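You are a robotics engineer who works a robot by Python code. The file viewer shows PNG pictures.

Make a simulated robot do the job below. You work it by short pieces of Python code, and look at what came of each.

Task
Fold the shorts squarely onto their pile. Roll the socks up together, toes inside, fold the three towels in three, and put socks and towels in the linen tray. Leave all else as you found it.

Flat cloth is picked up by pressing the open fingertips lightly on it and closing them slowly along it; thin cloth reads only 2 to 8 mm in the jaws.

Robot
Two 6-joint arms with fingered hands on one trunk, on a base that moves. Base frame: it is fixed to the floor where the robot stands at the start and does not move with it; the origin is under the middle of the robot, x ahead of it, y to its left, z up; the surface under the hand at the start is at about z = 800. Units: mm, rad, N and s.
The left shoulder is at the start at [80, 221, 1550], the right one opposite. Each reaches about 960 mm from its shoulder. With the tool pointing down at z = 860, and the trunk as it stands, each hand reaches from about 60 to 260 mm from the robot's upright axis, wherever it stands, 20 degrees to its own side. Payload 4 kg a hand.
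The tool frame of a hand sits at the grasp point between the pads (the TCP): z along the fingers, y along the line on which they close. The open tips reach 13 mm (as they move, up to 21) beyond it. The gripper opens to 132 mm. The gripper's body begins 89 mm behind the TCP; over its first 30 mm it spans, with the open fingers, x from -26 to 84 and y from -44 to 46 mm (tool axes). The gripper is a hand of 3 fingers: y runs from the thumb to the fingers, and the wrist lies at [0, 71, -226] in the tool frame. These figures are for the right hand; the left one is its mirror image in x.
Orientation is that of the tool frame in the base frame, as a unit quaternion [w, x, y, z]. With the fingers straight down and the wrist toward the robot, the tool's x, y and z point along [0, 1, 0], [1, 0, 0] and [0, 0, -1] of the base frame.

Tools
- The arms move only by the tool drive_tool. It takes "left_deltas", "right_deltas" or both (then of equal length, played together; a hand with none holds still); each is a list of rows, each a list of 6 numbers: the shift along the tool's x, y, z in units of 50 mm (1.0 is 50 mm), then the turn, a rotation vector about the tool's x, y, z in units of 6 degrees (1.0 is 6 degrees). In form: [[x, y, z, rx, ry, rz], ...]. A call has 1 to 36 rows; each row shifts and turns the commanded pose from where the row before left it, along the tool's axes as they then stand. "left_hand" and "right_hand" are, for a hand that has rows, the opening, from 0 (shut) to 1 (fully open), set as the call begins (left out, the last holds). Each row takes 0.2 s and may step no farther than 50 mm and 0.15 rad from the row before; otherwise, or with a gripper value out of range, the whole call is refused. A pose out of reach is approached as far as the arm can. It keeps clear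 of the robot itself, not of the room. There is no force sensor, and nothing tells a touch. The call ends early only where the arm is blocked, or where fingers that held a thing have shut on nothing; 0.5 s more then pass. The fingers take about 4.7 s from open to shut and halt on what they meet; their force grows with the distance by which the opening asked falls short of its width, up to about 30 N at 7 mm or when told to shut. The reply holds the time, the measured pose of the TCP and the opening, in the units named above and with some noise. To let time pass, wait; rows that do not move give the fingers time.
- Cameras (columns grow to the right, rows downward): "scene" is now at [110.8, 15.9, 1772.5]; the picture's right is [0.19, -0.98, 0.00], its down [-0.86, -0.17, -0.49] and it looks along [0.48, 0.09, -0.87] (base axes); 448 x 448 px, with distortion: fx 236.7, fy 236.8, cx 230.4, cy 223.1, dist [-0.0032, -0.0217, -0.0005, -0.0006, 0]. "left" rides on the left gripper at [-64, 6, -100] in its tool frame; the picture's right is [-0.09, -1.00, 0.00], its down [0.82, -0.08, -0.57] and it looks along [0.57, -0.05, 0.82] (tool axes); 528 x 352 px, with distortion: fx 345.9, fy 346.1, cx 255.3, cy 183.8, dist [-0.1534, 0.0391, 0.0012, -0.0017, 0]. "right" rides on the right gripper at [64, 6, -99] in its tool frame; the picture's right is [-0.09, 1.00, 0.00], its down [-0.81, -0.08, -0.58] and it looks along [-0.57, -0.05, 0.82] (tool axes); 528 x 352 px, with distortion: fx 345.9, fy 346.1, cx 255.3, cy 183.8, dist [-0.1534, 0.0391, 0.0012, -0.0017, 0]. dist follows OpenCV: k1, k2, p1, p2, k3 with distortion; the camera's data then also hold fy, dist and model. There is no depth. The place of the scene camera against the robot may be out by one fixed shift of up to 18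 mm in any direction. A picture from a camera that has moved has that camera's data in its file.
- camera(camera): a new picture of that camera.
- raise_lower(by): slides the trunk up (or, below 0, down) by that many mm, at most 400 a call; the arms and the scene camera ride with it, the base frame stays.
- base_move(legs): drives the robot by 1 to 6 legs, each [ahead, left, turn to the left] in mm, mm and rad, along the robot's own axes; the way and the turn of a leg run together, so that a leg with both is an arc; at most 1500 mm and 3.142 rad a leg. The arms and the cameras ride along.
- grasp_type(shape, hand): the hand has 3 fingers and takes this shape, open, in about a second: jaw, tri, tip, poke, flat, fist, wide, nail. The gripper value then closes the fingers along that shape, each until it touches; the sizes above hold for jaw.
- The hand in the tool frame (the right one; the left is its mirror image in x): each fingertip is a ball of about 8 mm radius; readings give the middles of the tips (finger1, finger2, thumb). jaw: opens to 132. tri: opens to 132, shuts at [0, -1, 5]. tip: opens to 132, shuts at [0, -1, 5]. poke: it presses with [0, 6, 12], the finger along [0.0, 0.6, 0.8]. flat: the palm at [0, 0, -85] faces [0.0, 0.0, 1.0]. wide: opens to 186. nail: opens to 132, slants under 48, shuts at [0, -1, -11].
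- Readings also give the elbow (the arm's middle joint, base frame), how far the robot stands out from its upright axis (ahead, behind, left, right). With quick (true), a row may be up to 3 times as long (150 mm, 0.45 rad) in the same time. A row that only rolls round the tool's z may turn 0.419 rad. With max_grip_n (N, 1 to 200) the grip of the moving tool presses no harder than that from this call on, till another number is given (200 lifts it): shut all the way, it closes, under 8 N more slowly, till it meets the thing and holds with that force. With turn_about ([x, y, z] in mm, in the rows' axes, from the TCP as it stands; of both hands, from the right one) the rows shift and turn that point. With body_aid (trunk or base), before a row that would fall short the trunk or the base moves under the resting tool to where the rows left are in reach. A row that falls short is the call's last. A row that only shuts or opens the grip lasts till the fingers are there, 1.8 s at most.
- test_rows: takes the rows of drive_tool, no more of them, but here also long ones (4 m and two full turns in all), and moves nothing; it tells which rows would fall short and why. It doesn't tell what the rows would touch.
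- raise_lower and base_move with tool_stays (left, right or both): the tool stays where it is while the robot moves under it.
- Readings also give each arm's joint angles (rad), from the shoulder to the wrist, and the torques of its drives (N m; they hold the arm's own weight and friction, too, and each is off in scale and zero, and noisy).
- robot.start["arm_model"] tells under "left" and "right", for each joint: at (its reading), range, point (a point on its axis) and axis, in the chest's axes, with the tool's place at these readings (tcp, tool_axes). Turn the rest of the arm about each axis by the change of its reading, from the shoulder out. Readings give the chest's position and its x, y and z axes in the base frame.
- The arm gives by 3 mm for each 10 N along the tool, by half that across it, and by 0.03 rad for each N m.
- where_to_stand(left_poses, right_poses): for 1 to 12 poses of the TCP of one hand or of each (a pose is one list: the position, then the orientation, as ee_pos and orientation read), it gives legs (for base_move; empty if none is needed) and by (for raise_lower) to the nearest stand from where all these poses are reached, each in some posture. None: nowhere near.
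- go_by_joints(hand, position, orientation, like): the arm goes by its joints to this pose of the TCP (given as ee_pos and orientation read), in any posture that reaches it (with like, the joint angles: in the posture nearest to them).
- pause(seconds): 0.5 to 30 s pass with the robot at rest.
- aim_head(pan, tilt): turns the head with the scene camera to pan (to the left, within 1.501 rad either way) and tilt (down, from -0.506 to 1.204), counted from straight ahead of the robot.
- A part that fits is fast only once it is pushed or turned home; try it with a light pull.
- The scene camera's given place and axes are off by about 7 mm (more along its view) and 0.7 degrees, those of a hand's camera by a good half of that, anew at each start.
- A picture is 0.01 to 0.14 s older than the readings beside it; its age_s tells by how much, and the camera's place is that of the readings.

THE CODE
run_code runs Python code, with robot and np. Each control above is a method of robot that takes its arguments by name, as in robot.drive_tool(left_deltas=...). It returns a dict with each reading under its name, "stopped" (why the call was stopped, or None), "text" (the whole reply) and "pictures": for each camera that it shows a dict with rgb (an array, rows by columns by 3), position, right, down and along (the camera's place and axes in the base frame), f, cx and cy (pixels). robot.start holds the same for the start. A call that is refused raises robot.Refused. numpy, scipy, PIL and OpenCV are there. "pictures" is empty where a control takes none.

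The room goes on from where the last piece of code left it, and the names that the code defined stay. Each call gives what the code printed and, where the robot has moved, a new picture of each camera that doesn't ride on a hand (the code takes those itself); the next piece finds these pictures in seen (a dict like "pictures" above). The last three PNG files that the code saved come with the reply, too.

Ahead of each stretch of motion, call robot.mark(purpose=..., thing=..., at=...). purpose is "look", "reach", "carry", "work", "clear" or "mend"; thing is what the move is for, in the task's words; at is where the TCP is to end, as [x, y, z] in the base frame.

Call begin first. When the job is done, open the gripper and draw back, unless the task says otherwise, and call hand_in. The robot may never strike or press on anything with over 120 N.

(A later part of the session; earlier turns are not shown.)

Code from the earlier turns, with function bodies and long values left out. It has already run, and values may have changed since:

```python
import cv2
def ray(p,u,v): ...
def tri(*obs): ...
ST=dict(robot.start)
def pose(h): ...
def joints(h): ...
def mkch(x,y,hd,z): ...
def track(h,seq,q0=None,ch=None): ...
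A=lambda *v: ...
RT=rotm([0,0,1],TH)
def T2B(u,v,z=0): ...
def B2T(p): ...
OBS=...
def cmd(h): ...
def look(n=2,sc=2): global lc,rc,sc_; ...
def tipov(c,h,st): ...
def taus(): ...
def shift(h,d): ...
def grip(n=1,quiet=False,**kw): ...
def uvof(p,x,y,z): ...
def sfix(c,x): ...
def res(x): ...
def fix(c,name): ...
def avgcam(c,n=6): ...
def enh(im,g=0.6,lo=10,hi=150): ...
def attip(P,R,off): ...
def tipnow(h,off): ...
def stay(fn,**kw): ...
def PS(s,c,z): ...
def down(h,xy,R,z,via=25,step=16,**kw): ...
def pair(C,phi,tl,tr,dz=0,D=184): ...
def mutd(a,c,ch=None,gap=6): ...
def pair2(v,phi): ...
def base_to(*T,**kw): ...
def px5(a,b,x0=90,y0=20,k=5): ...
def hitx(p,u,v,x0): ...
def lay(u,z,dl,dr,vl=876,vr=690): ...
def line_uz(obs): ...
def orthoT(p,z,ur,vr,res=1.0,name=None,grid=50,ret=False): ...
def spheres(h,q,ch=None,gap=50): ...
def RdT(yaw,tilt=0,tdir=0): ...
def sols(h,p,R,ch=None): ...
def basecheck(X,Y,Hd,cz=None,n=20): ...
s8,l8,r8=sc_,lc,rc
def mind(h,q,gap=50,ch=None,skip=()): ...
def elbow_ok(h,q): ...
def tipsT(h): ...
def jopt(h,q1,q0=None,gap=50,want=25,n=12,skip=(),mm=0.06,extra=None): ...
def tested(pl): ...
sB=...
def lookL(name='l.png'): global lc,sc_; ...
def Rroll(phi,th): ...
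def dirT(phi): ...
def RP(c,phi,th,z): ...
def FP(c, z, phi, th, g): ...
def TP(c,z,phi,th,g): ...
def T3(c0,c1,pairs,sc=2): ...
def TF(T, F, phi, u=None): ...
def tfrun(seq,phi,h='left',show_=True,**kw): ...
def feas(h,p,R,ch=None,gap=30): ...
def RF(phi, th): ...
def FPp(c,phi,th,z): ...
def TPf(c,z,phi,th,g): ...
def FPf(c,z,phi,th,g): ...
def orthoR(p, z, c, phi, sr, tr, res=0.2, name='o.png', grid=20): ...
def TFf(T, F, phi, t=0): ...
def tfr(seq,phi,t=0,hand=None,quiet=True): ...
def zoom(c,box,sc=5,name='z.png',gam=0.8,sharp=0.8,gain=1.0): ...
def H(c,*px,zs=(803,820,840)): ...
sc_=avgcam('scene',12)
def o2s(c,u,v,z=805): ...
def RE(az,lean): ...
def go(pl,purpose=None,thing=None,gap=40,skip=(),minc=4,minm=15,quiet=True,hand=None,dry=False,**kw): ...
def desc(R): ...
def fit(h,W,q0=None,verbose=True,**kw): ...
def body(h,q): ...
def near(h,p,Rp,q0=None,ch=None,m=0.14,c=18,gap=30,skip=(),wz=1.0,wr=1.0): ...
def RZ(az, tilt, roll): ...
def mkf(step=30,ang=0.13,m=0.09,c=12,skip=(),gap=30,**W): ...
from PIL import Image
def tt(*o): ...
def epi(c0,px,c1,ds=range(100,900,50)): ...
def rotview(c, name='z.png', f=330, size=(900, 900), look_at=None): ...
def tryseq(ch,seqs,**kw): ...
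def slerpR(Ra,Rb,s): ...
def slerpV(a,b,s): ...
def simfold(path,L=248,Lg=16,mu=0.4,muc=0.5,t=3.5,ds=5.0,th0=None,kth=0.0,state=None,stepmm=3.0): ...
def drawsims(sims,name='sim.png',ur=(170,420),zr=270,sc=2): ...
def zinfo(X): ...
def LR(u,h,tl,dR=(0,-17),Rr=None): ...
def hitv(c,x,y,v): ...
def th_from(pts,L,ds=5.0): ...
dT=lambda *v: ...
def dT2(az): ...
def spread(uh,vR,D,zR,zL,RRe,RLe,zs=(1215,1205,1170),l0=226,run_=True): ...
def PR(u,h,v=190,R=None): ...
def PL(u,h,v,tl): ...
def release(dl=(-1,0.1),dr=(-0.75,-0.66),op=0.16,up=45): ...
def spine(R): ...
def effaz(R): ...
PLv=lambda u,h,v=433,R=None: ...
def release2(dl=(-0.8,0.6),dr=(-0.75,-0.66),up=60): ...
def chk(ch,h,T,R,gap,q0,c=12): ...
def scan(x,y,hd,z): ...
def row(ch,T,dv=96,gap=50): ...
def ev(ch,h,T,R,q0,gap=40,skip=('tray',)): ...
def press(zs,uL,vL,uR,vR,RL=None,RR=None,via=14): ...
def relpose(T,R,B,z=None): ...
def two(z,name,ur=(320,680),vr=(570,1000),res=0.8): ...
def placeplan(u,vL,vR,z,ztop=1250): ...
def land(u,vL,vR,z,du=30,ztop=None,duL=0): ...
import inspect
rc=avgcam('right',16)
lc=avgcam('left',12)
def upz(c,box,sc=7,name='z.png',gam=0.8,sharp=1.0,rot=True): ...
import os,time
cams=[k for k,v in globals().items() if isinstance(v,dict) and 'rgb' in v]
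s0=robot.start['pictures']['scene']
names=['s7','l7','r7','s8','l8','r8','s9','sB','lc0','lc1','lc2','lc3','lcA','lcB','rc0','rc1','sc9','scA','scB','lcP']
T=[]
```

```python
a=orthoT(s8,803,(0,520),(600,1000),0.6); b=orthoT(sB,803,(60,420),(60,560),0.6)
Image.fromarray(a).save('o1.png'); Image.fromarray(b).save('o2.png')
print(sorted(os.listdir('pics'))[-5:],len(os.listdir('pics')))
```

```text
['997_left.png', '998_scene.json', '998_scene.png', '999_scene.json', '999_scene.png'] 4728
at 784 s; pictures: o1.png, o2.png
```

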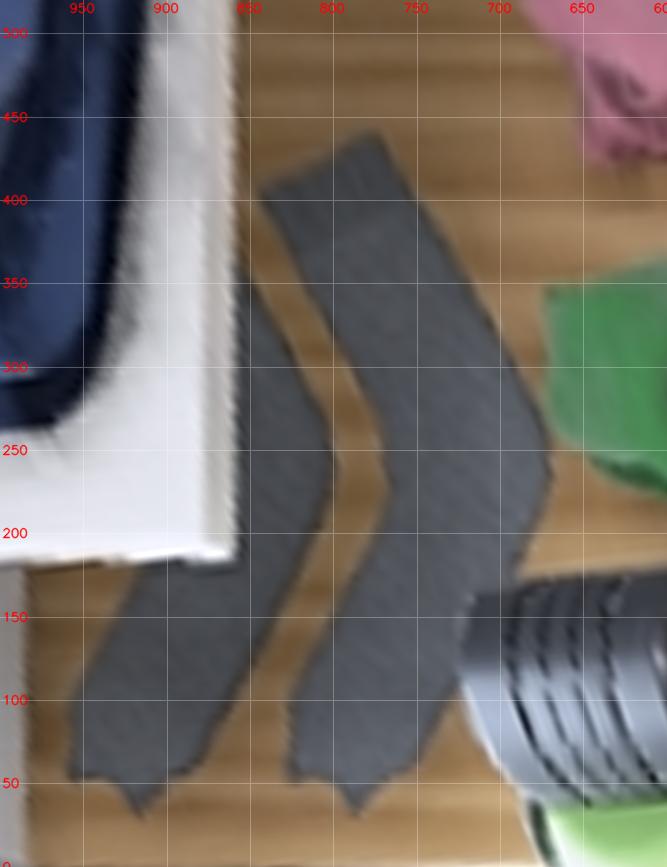

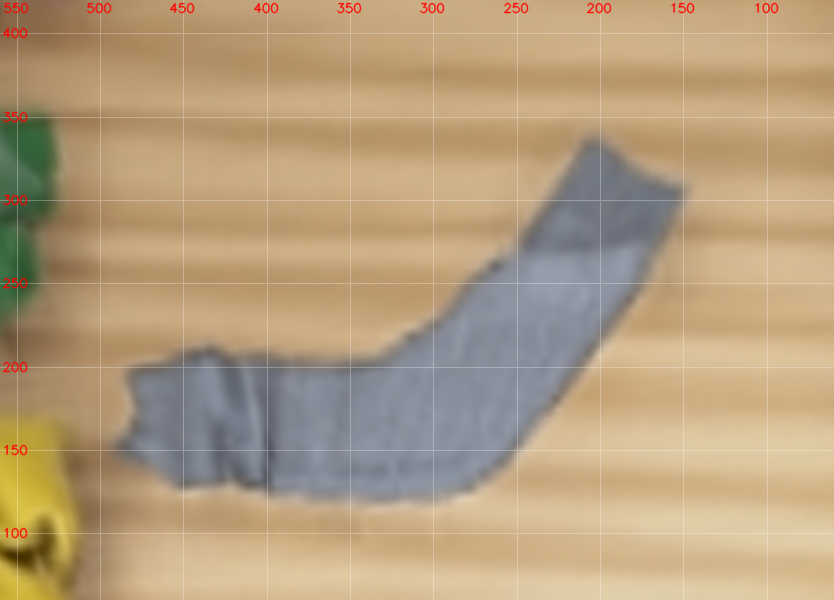

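```python
fs=[(int(f.split('_')[0]),f) for f in os.listdir('pics') if f.endswith('.png') and f.split('_')[0].isdigit()]
fs.sort()
L=[(n,f) for n,f in fs if 'left' in f]
keep=[]; prev=None
for n,f in L:
    im=np.asarray(Image.open('pics/'+f).convert('RGB')); sm=cv2.resize(im,(66,44),interpolation=cv2.INTER_AREA).astype(float)
    if prev is None or np.abs(sm/sm.mean()-prev/prev.mean()).mean()>0.02: keep.append((n,f))
    prev=sm
print(len(L),len(keep))
def sheet(K,name,w=220,hh=147,nc=6):
    T=[]
    for n,f in K:
        im=cv2.resize(np.asarray(Image.open('pics/'+f).convert('RGB')),(w,hh),interpolation=cv2.INTER_AREA).copy(); cv2.putText(im,str(n),(4,16),0,0.5,(255,0,0),2); T.append(im)
    while len(T)%nc: T.append(np.zeros_like(T[0]))
    Image.fromarray(np.vstack([np.hstack(T[i:i+nc]) for i in range(0,len(T),nc)])).save(name)
sheet(keep[20:74],'o1.png'); sheet(keep[74:128],'o2.png')
```

```text
514 187
at 784 s; pictures: o1.png, o2.png
```

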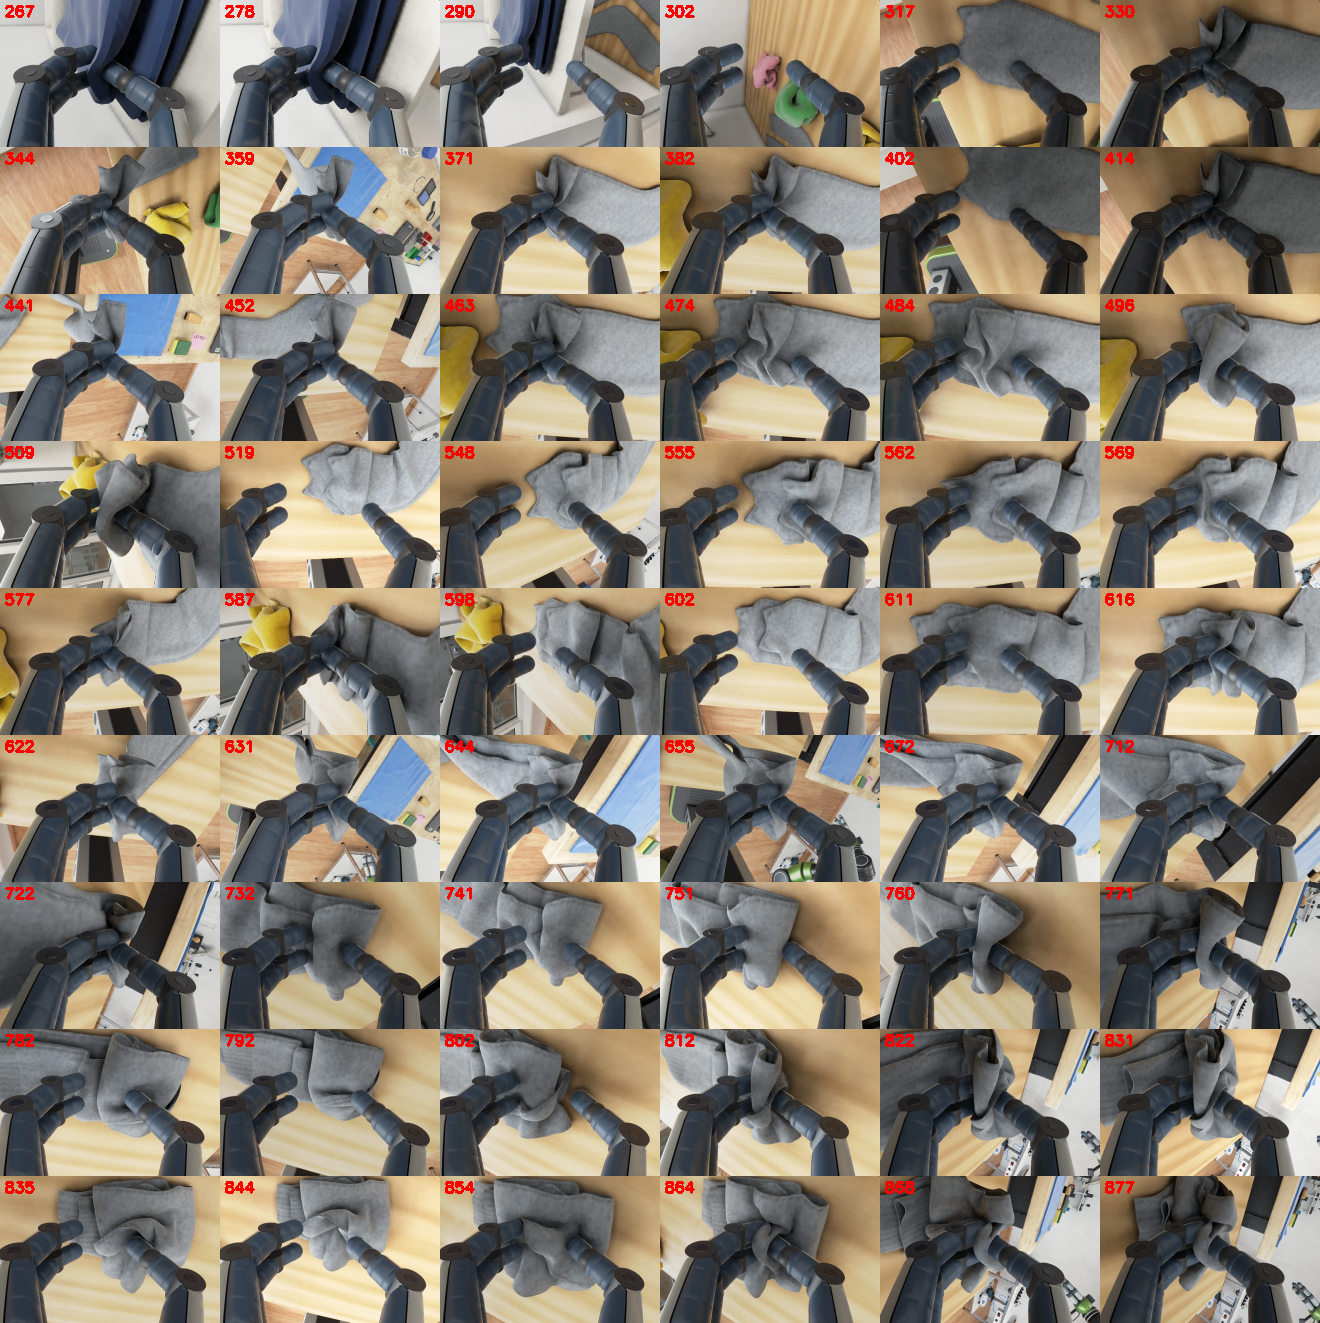

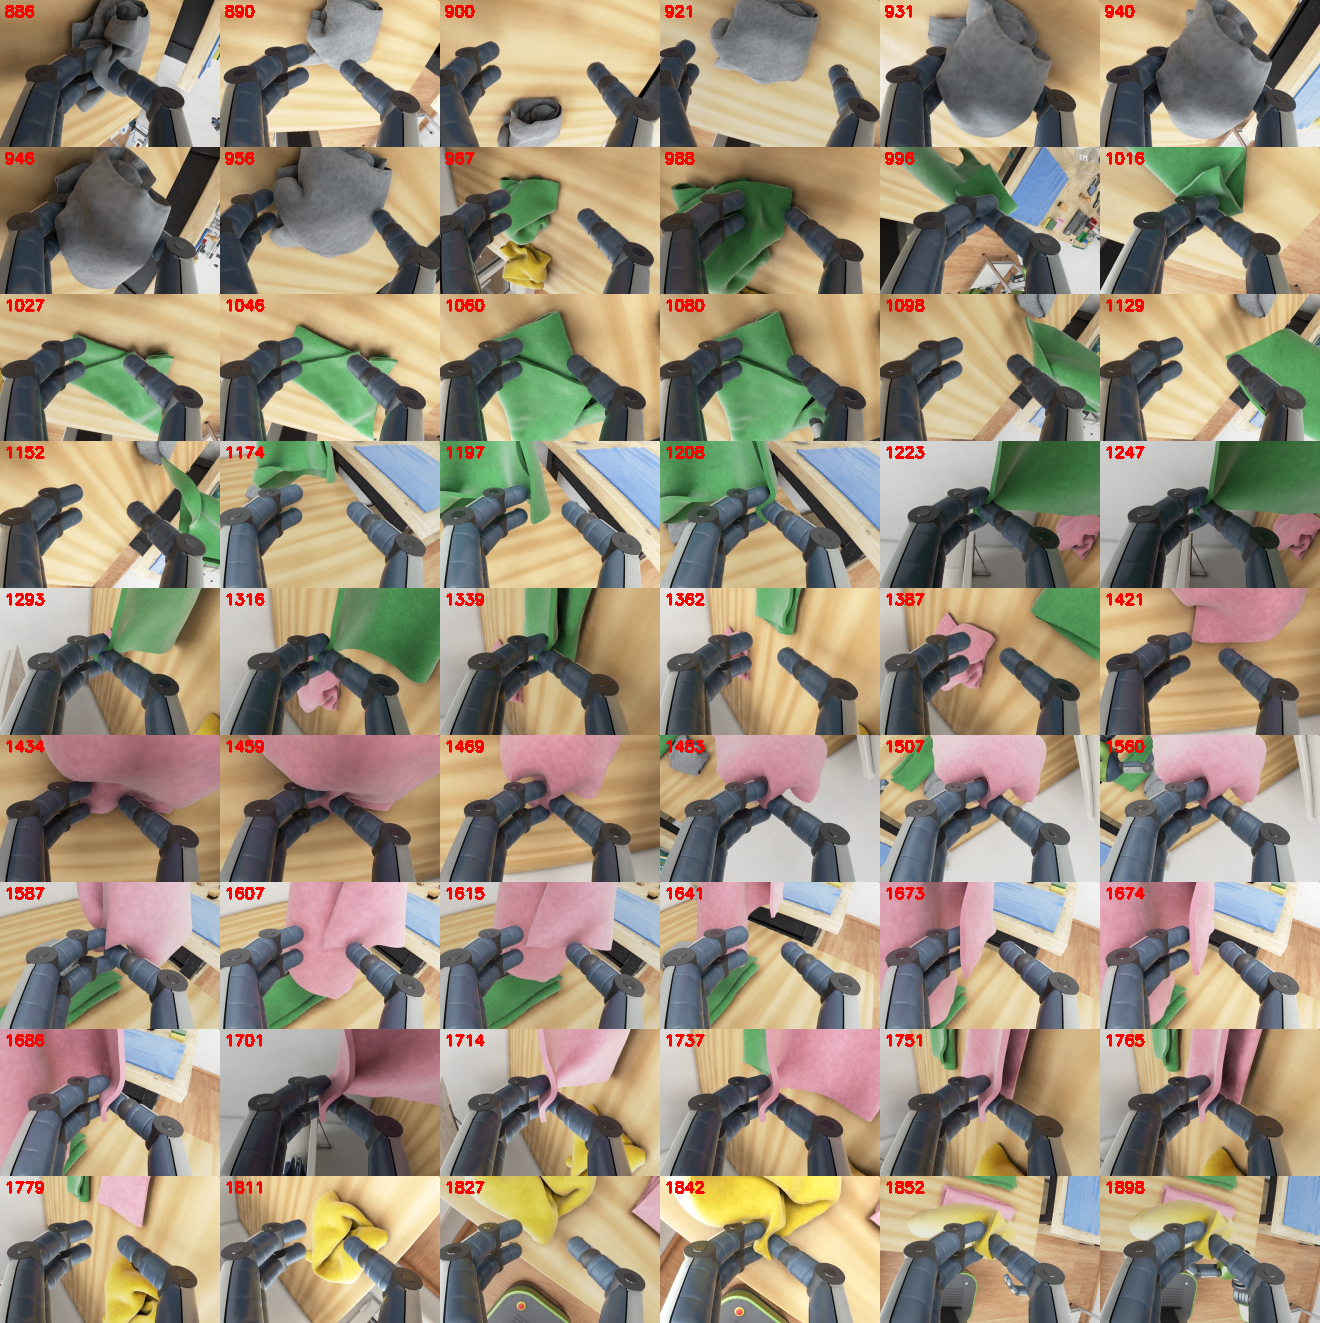

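```python
D=dict(L)
sheet([(n,D[n]) for n in (712,722,732,741,751,760,771,782,792,802,812,822)],'o1.png',w=440,hh=293,nc=3)
sheet([(n,D[n]) for n in (831,835,844,854,864,868,877,886,890,931,946,956)],'o2.png',w=440,hh=293,nc=3)
ims=[np.asarray(Image.open('pics/'+f).convert('RGB')).astype(float) for n,f in L if 900<=n<912]
print([n for n,f in L if 895<=n<925])
upz({'rgb':np.mean(ims,0)},(150,210,340,352),6,'z1.png',rot=False)
```

```text
[900, 901, 902, 903, 904, 905, 906, 907, 921, 922]
at 784 s; pictures: o1.png, o2.png, z1.png
```

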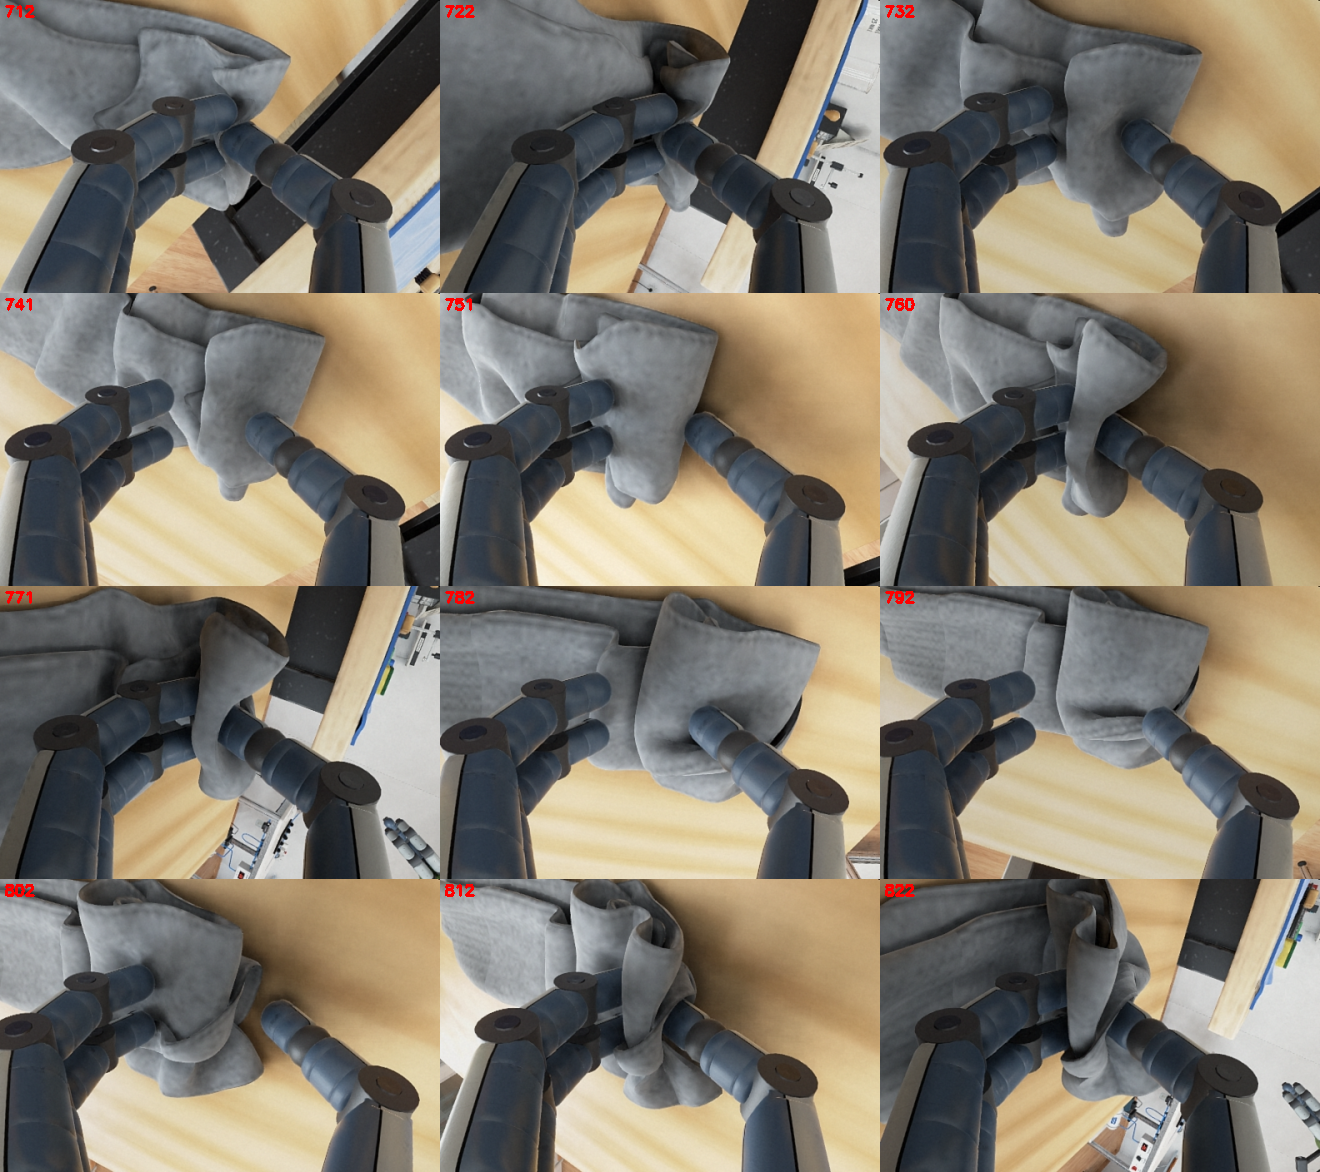

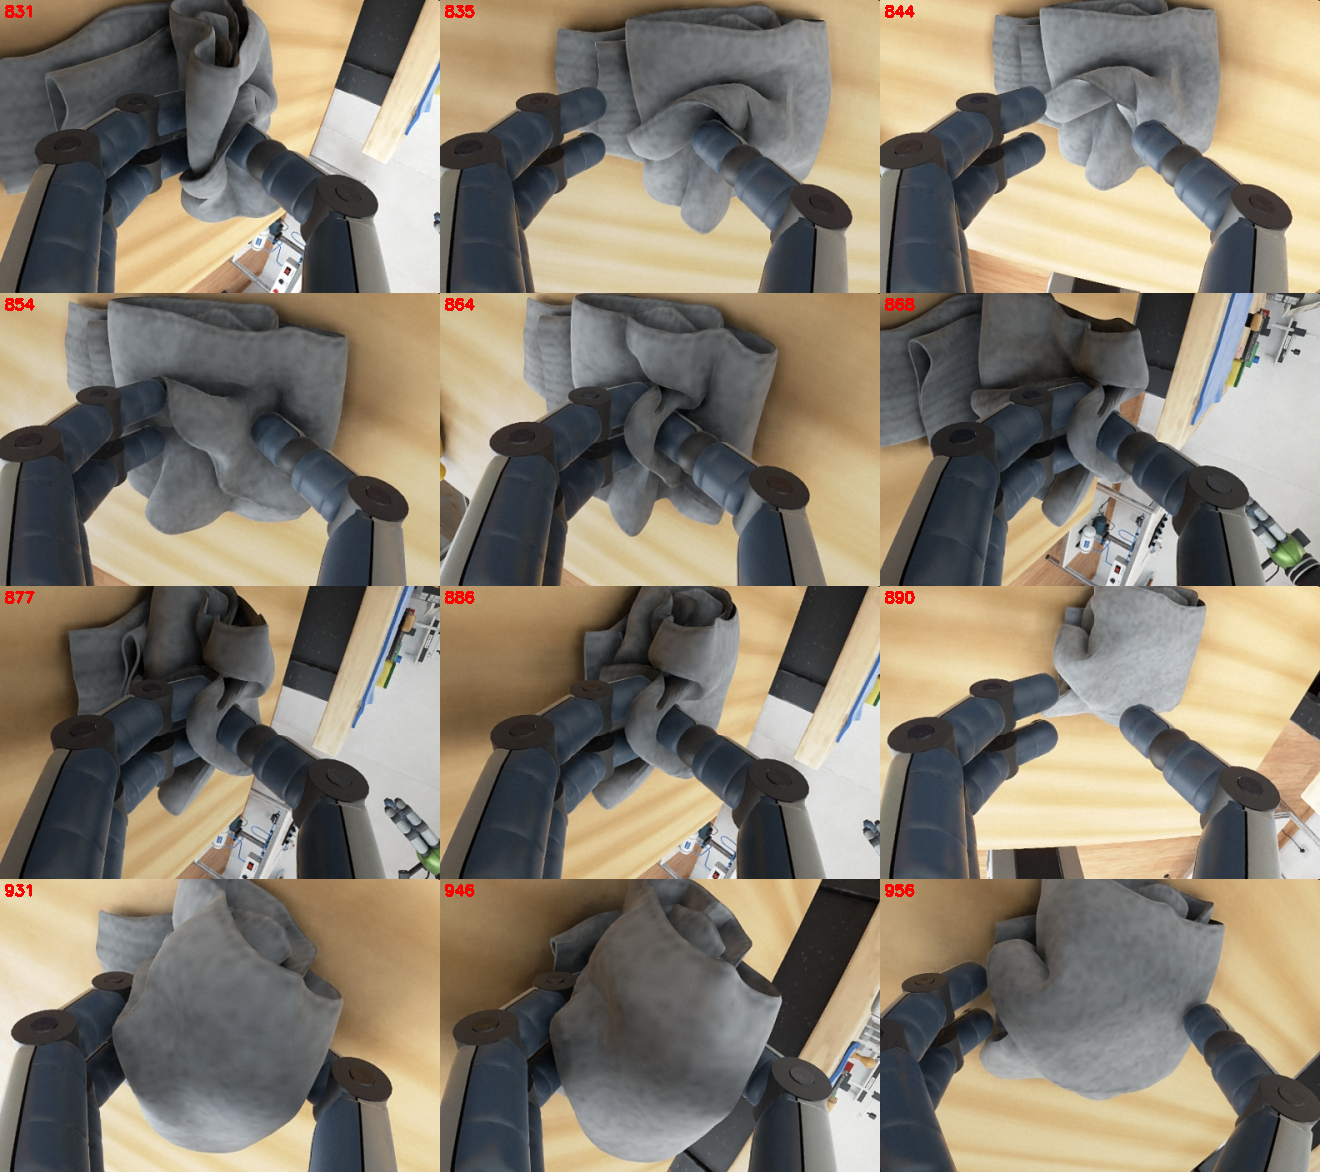

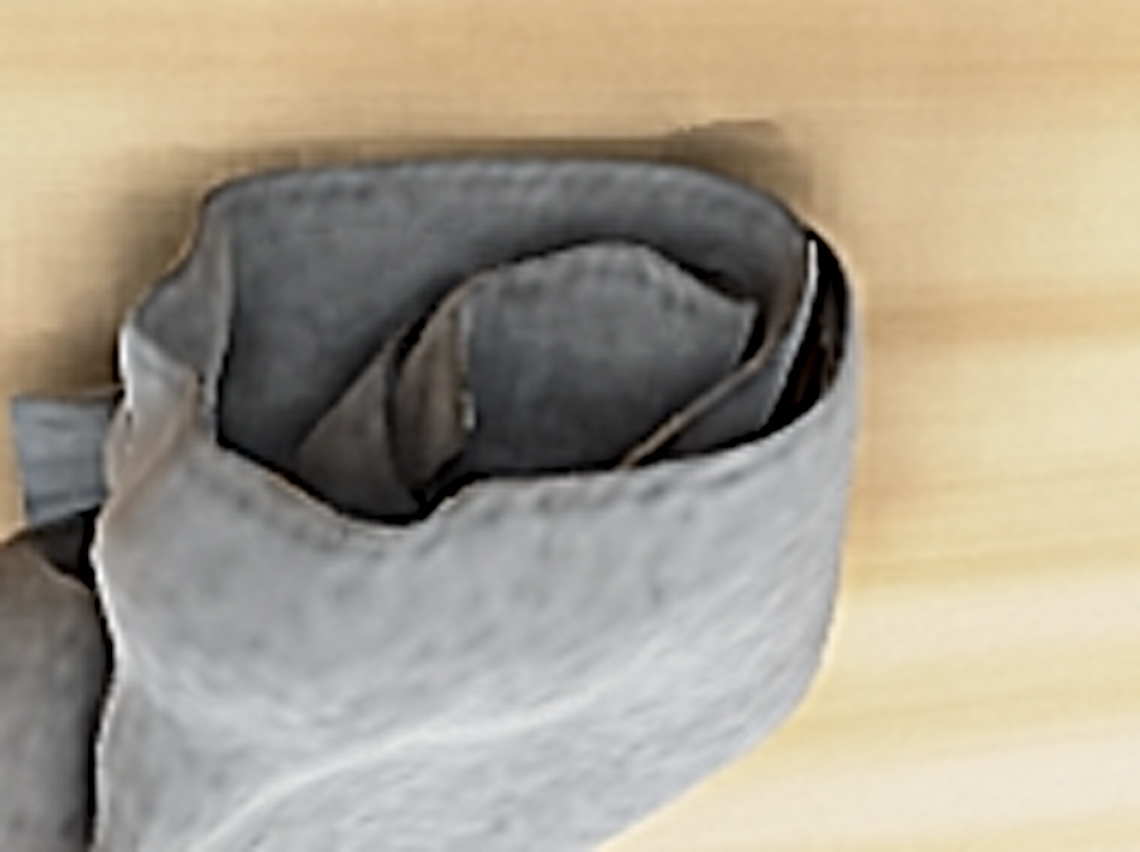

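```python
ORG=(445.0,270.0); phi=117
a=orthoR(lc,822,ORG,phi,(-80,80),(-90,70),0.25,'o1.png'); b=orthoR(rc,806,ORG,phi,(-80,80),(-90,70),0.25,'o2.png')
Image.fromarray(np.hstack([a,b])).save('o.png')
os.remove('o1.png'); os.remove('o2.png')
def ST_(X):
    T=B2T(X); d=T[:2]-np.array(ORG); a=np.radians(phi); return np.array([d@[np.cos(a),np.sin(a)],d@[np.sin(a),-np.cos(a)],T[2]]).round(1)
# ear tip and rear near corner in both cameras
for nm,pl_,pr_ in (('ear',(191,93),(358,120)),('rear',(342,133),(217,132)),('heel top',(205,15),(318,196))):
    X,e=tri((lc,*pl_),(rc,*pr_)); print(nm,ST_(X),e)
```

```text
ear [ 64.5 -38.3 814.8] [0.0, 0.0]
rear [-52.6 -47.9 822.8] [1.2, 1.2]
heel top [ 38.6  28.2 860. ] [5.2, 5.2]
at 784 s; pictures: o.png
```

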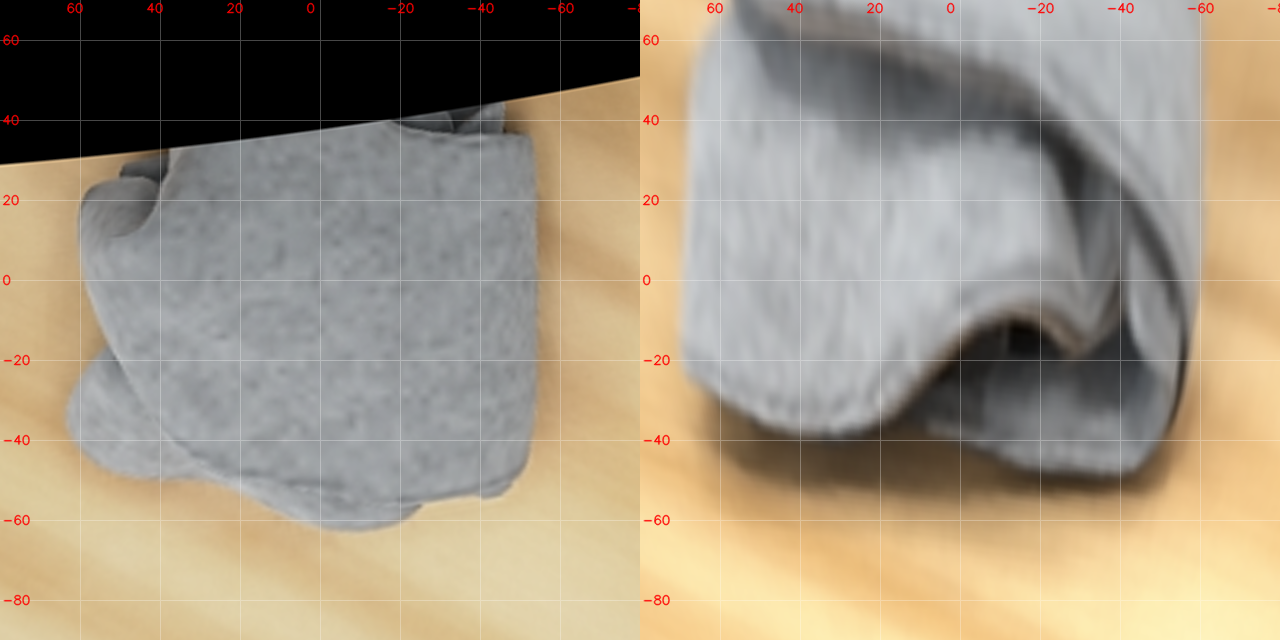

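```python
P0,g0,th0=TFf((-67,812),(74,826),phi,-3); print(g0,th0,B2T(P0[0]))
P1=(P0[0]+A(0,0,45),P0[1])
pl=mkf(left=[P1,P0],step=20,m=0.1,c=8,gap=125,skip=('socks',))
go(pl,'reach','socks',gap=125,skip=('socks',))
print([ST_(T2B(*t)) for t in tipsT('left')])
look(2)
```

```text
0.9446464456363769 -6.074715318549709 [440.73 271.77 823.53]
left n8 err 0.000 margin 0.55 clear 87@3
  mutual (127, 'fore', 'wrist', 6)
[array([ 73. ,   8.3, 827.2]), array([ 73.9, -16.3, 826.9]), array([-67.2,  -4.9, 812.1])]
at 786 s; pictures: scene, hands.png
```

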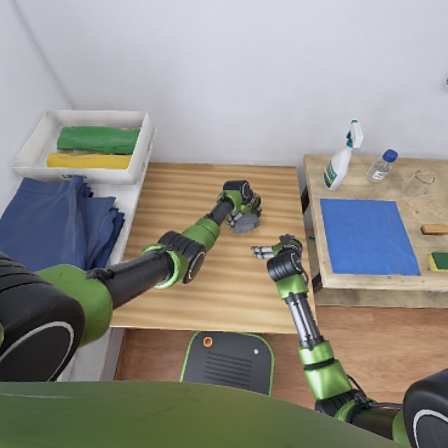

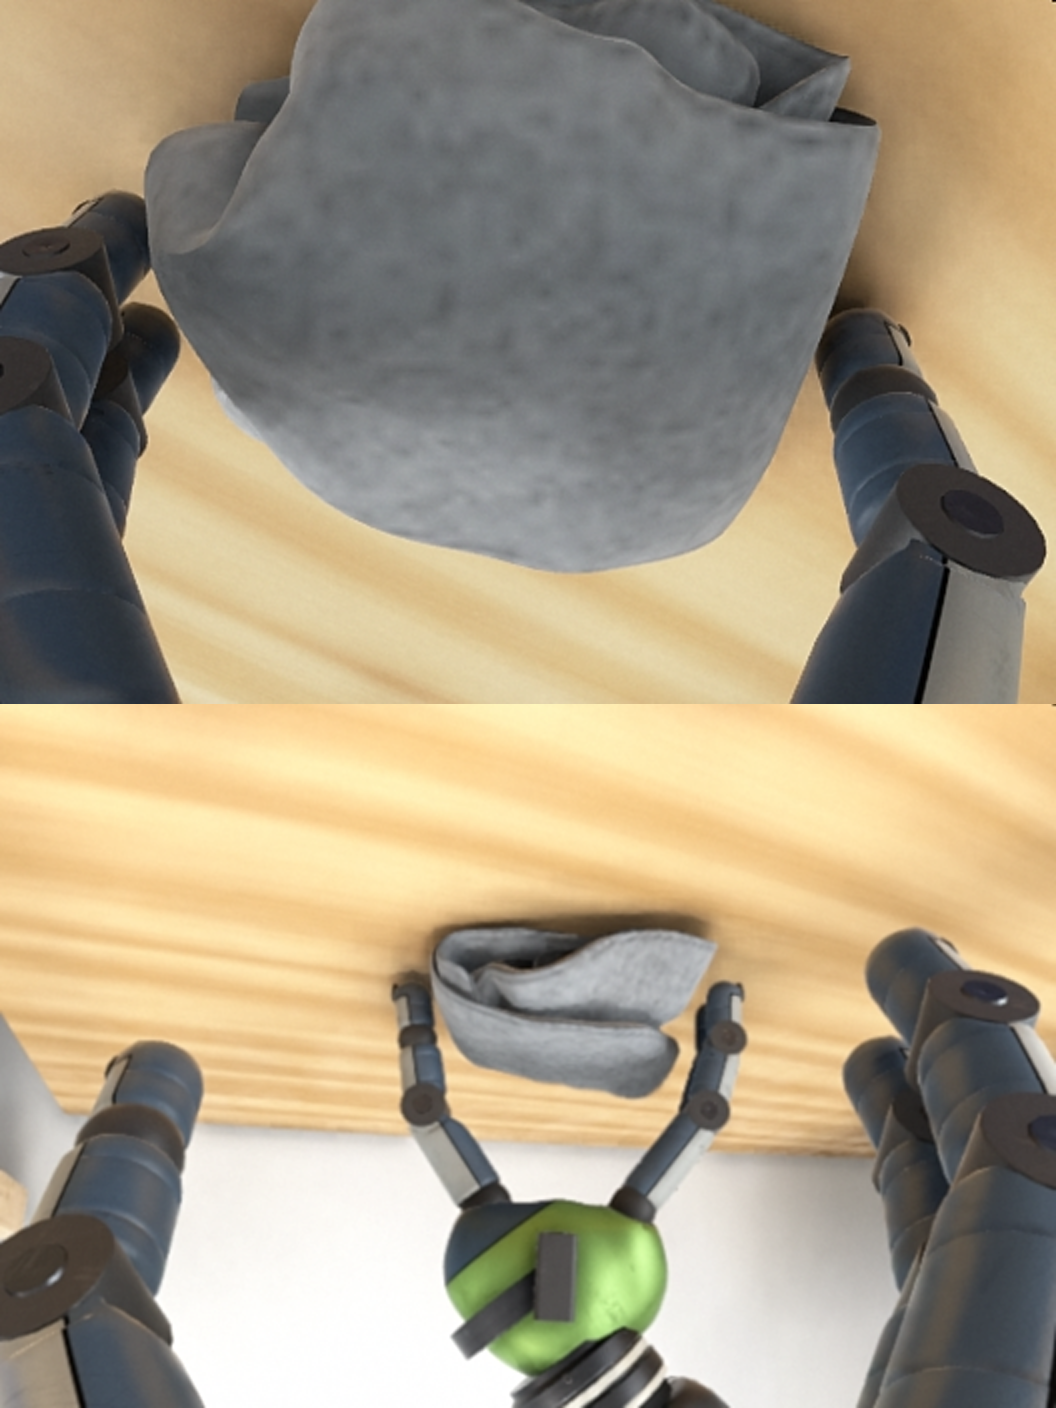

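```python
n=17
seq=[((-67+(41)*i/n,812),(74-(54)*i/n,826-1.0*i/n)) for i in range(1,n+1)]
Ps=[TFf(T,F,phi,-3) for T,F in seq]; print(Ps[-1][1:],)
pl={'left':[p[0] for p in Ps]}
go(pl,'reach','socks',gap=60,skip=('socks',),left_hand=float(Ps[-1][1]),max_grip_n=12)
print([ST_(T2B(*t)) for t in tipsT('left')],ST['left_finger_gap'])
look(2); upz(rc,(180,95,380,270),5,'z1.png',gam=0.75)
```

```text
(np.float64(0.23334601220354906), np.float64(-16.97919301116702))
  clear left {'table/tip': (-2, 'tip', 15), 'table': (38, 'hand5', 15)}
left n17 err 0.006 margin 0.01 clear 99@0
  mutual (117, 'hand6', 'tip', 0)
Traceback (most recent call last):
  File "code381", line 5, in <module>
    go(pl,'reach','socks',gap=60,skip=('socks',),left_hand=float(Ps[-1][1]),max_grip_n=12)
    ~~^^^^^^^^^^^^^^^^^^^^^^^^^^^^^^^^^^^^^^^^^^^^^^^^^^^^^^^^^^^^^^^^^^^^^^^^^^^^^^^^^^^^
  File "code141", line 11, in go
    if not ok: raise RuntimeError('not run')
               ^^^^^^^^^^^^^^^^^^^^^^^^^^^^^
RuntimeError: not run
at 786 s; pictures: none, as the robot has not moved
```

```python
Q,E=track('left',pl['left']); print(Q[[0,8,12,14,16]].round(2),E[-3:])
for zf in (823,821,819):
    seq=[((-67+(41)*i/n,812),(74-(54)*i/n,826+(zf-826)*i/n)) for i in range(1,n+1)]
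    Ps=[TFf(T,F,phi,-3) for T,F in seq]; Q,E=track('left',[p[0] for p in Ps]); print(zf,Ps[-1][2],Q[-1].round(2),E.max())
```

```text
[[-0.27  0.53  0.77  0.47 -0.88  2.23]
 [-0.29  0.58  0.68  0.43 -0.87  2.26]
 [-0.3   0.63  0.59  0.39 -0.86  2.29]
 [-0.31  0.69  0.49  0.36 -0.84  2.3 ]
 [-0.33  0.91  0.05  0.38 -0.66  2.25]] [0.   0.   0.01]
823 -14.659840366469584 [-0.32  0.72  0.42  0.36 -0.81  2.3 ] 0.00015397733937946162
821 -12.292401017486387 [-0.31  0.66  0.53  0.39 -0.84  2.28] 0.00016210469128292266
819 -9.883736752438713 [-0.3   0.61  0.61  0.43 -0.84  2.26] 0.00013712940152424332
at 786 s; pictures: none, as the robot has not moved
```

```python
zf=821.5
seq=[((-67+(41)*i/n,812),(74-(54)*i/n,826+(zf-826)*i/n)) for i in range(1,n+1)]
Ps=[TFf(T,F,phi,-3) for T,F in seq]
pl={'left':[p[0] for p in Ps]}
go(pl,'reach','socks',gap=60,skip=('socks',),left_hand=float(Ps[-1][1]),max_grip_n=12)
print([ST_(T2B(*t)) for t in tipsT('left')],ST['left_finger_gap'])
look(2); upz(rc,(180,95,380,270),5,'z1.png',gam=0.75)
```

```text
left n17 err 0.000 margin 0.47 clear 99@0
  mutual (117, 'hand6', 'tip', 0)
[array([ 14.6,   7.2, 821. ]), array([ 12.9, -17.1, 820.3]), array([-23.2,  -4.9, 813.8])] 20.4
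at 790 s; pictures: scene, hands.png, z1.png
```

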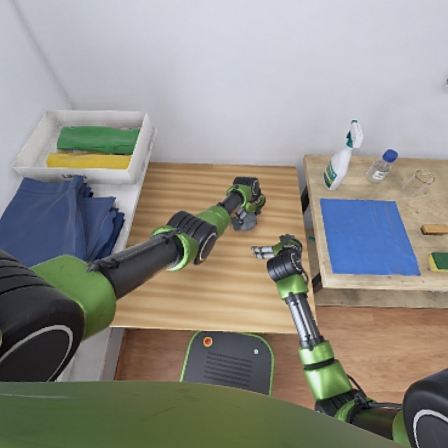

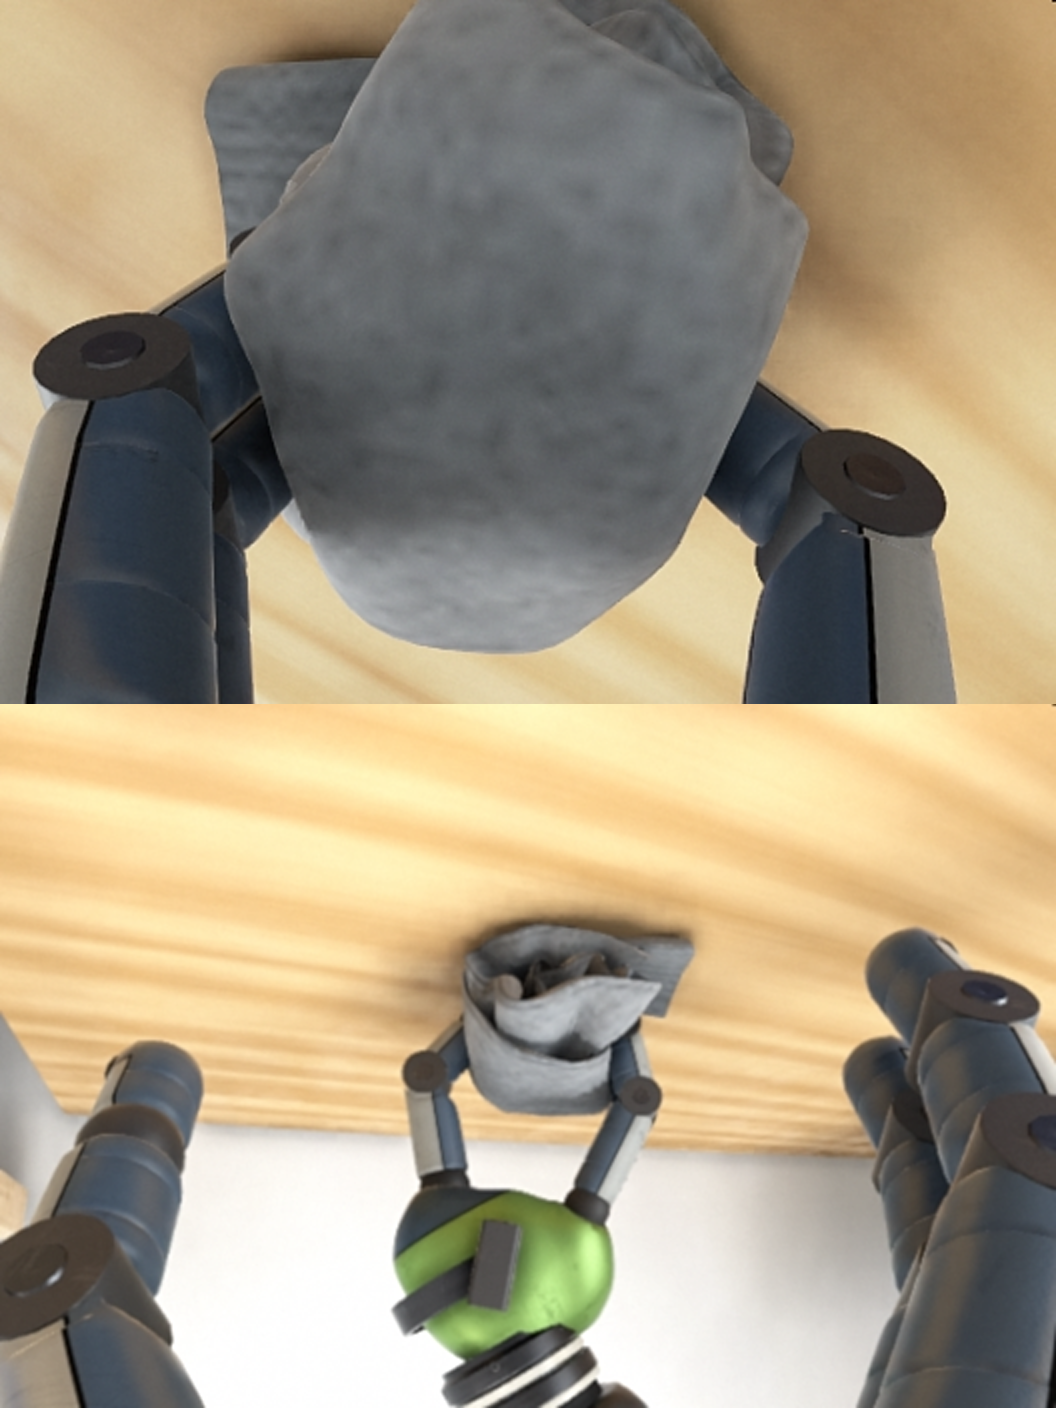

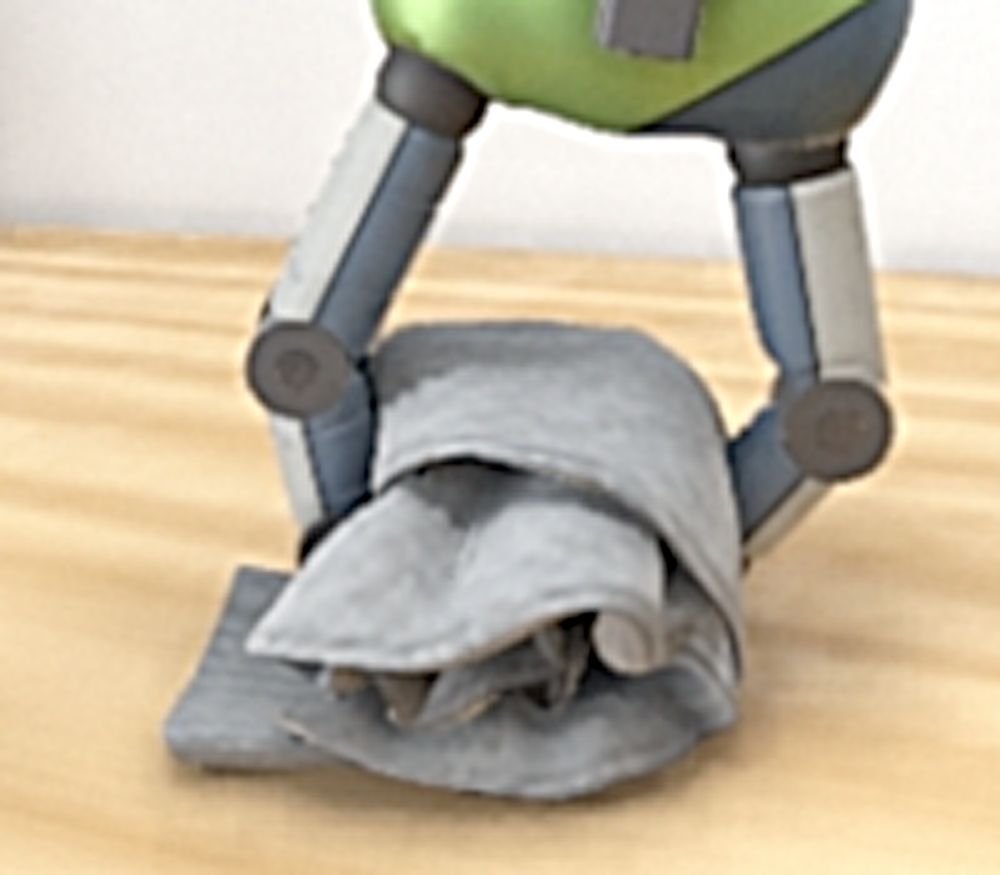

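```python
p0,R0=cmd('left'); dS=RT@dirT(phi)
pl=mkf(left=[(p0+A(0,0,40)+dS*5,R0),(p0+A(0,0,120)+dS*20,R0)],step=16,m=0.1,c=8,gap=30,skip=('socks',))
go(pl,'carry','socks',gap=30,skip=('socks',))
print(B2T(pose('left')[0]),ST['left_finger_gap'])
look(2); upz(rc,(180,130,420,352),4,'z1.png',gam=0.75)
```

```text
left n9 err 0.000 margin 0.55 clear 93@8
  mutual (118, 'hand6', 'tip', 0)
[433.5  281.39 941.5 ] 19.7
at 795 s; pictures: scene, hands.png, z1.png
```

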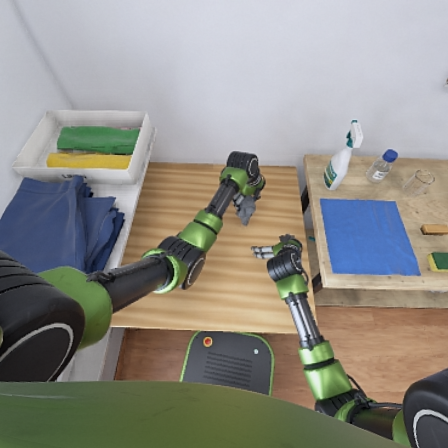

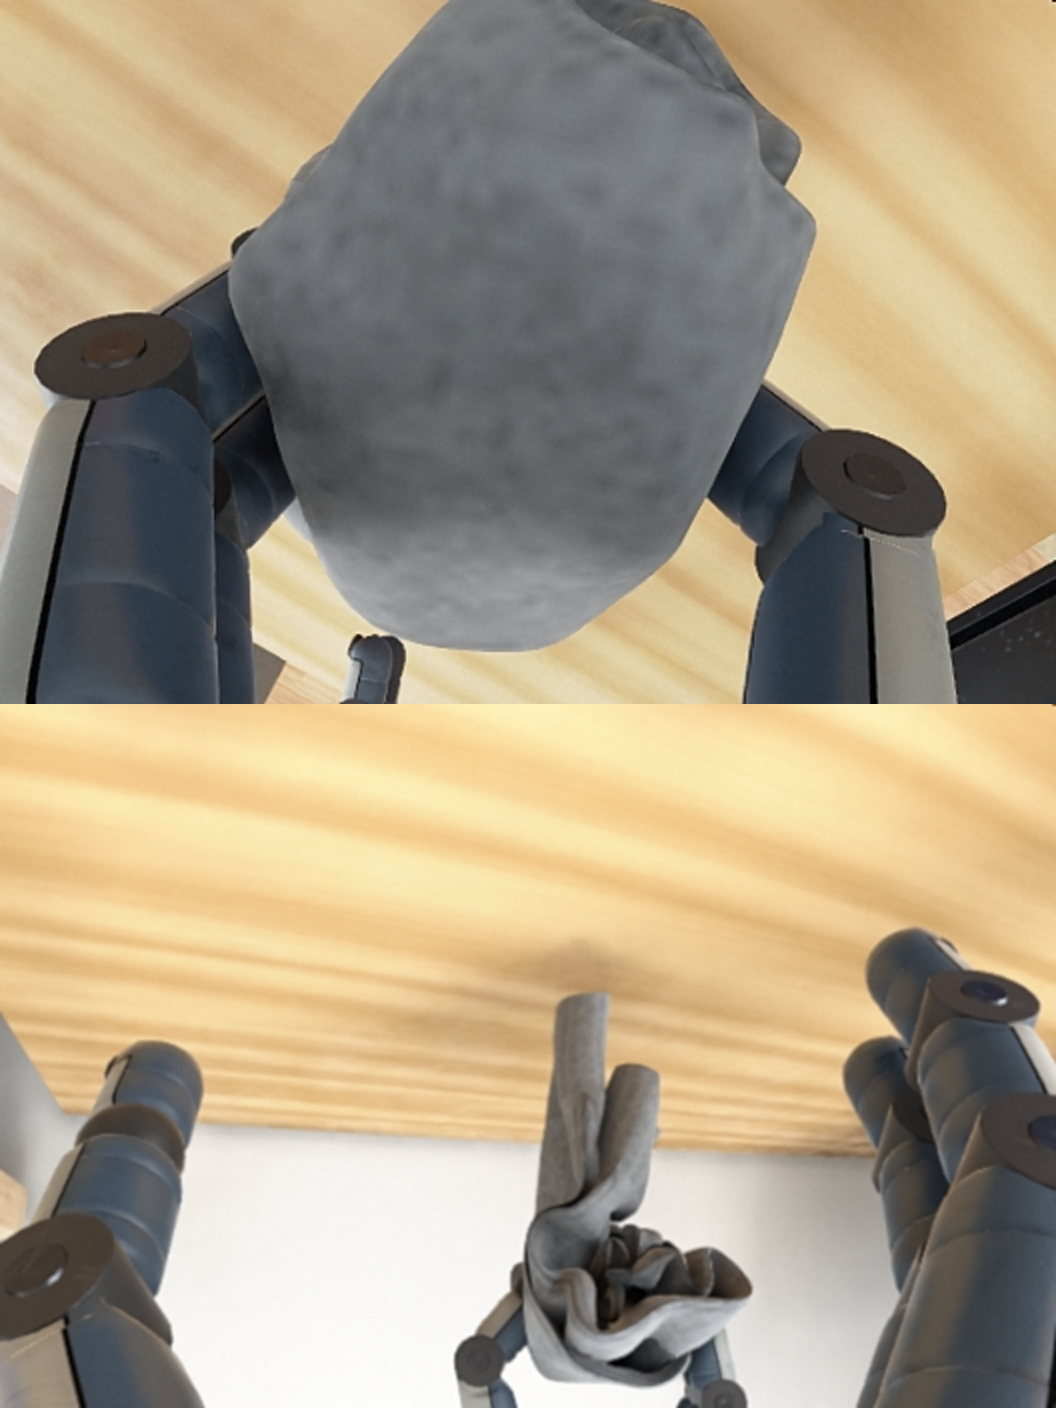

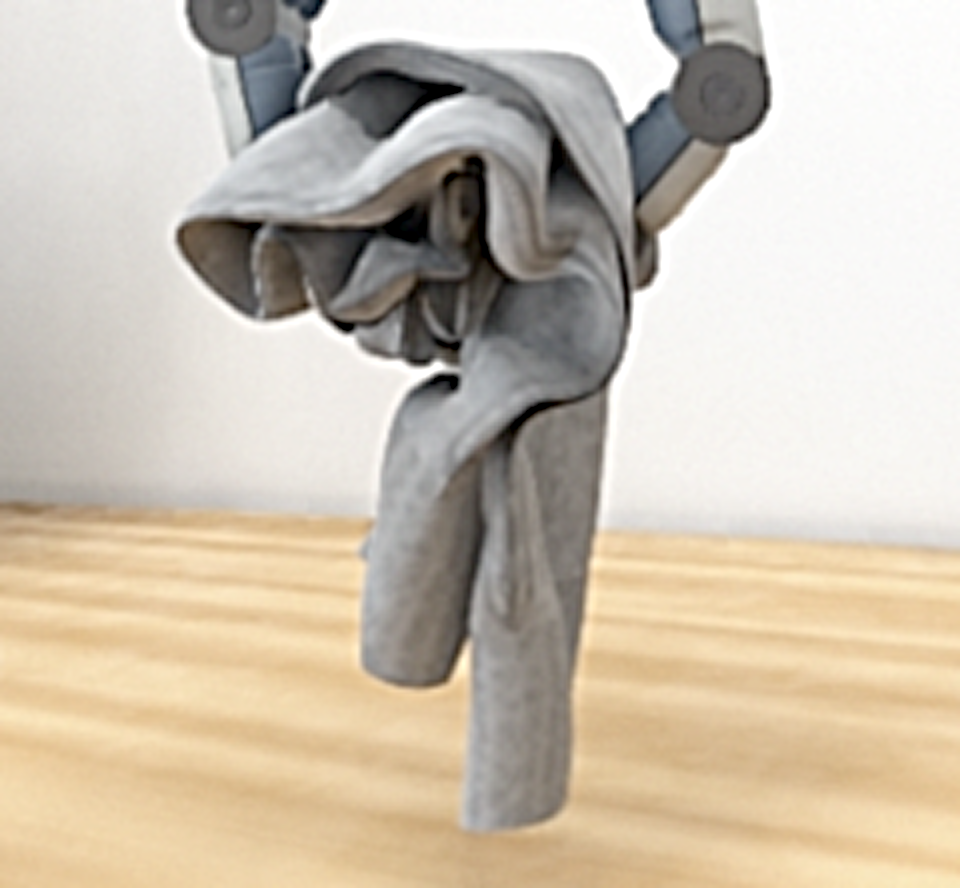

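```python
for px in ((291,145),(317,181)):
    r=ray(rc,*px); o=np.array(rc['position'])
    print([ST_(o+r*d).tolist() for d in (230,260,290)])
print(ST_(pose('left')[0]))
OBS.pop('socks',None)
phT=98; O2=(437,770)
def SP(s,z,lean=-13,ph=None):
    a=np.radians(phT); return (T2B(O2[0]+s*np.cos(a),O2[1]+s*np.sin(a),z),RF(phT if ph is None else ph,lean))
for st in ((110,125,10,1583),(135,130,10,1583),(160,135,10,1583)):
    ch=mkch(*st); q=joints('left'); out=[]
    for s,z,ph in ((60,1335,112),(88,1268,102),(45,1232,98),(-5,1175,98)):
        a=near('left',*SP(s,z,-13,ph),q,ch=ch,m=0.1,c=10,gap=30,skip=('stack','gstack','tray','shelf')); q=a[0]; out.append((float(round(a[2],1)),round(mind('left',q,30,ch,('stack','gstack','tray','shelf','table')))))
    print(st,out,q.round(2),'right clear',round(mind('right',joints('right'),125,ch)))
```

```text
[[3.5, -84.1, 855.0], [5.6, -56.9, 842.4], [7.7, -29.8, 829.9]]
[[19.0, -76.5, 878.6], [23.2, -48.3, 869.1], [27.3, -20.1, 859.6]]
[ 15.4  -5.1 941.5]
(110, 125, 10, 1583) [(0.1, 59), (0.0, 30), (0.0, 43), (0.0, 41)] [-0.07  1.02  0.63  0.47 -1.6   1.7 ] right clear 68
(135, 130, 10, 1583) [(6.5, 53), (3.7, 29), (0.0, 43), (0.0, 41)] [-0.07  0.89  0.88  0.47 -1.71  1.75] right clear 65
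(160, 135, 10, 1583) [(12.8, 47), (10.3, 27), (3.7, 42), (0.0, 41)] [-0.07  0.79  1.07  0.48 -1.78  1.8 ] right clear 63
at 795 s; pictures: none, as the robot has not moved
```

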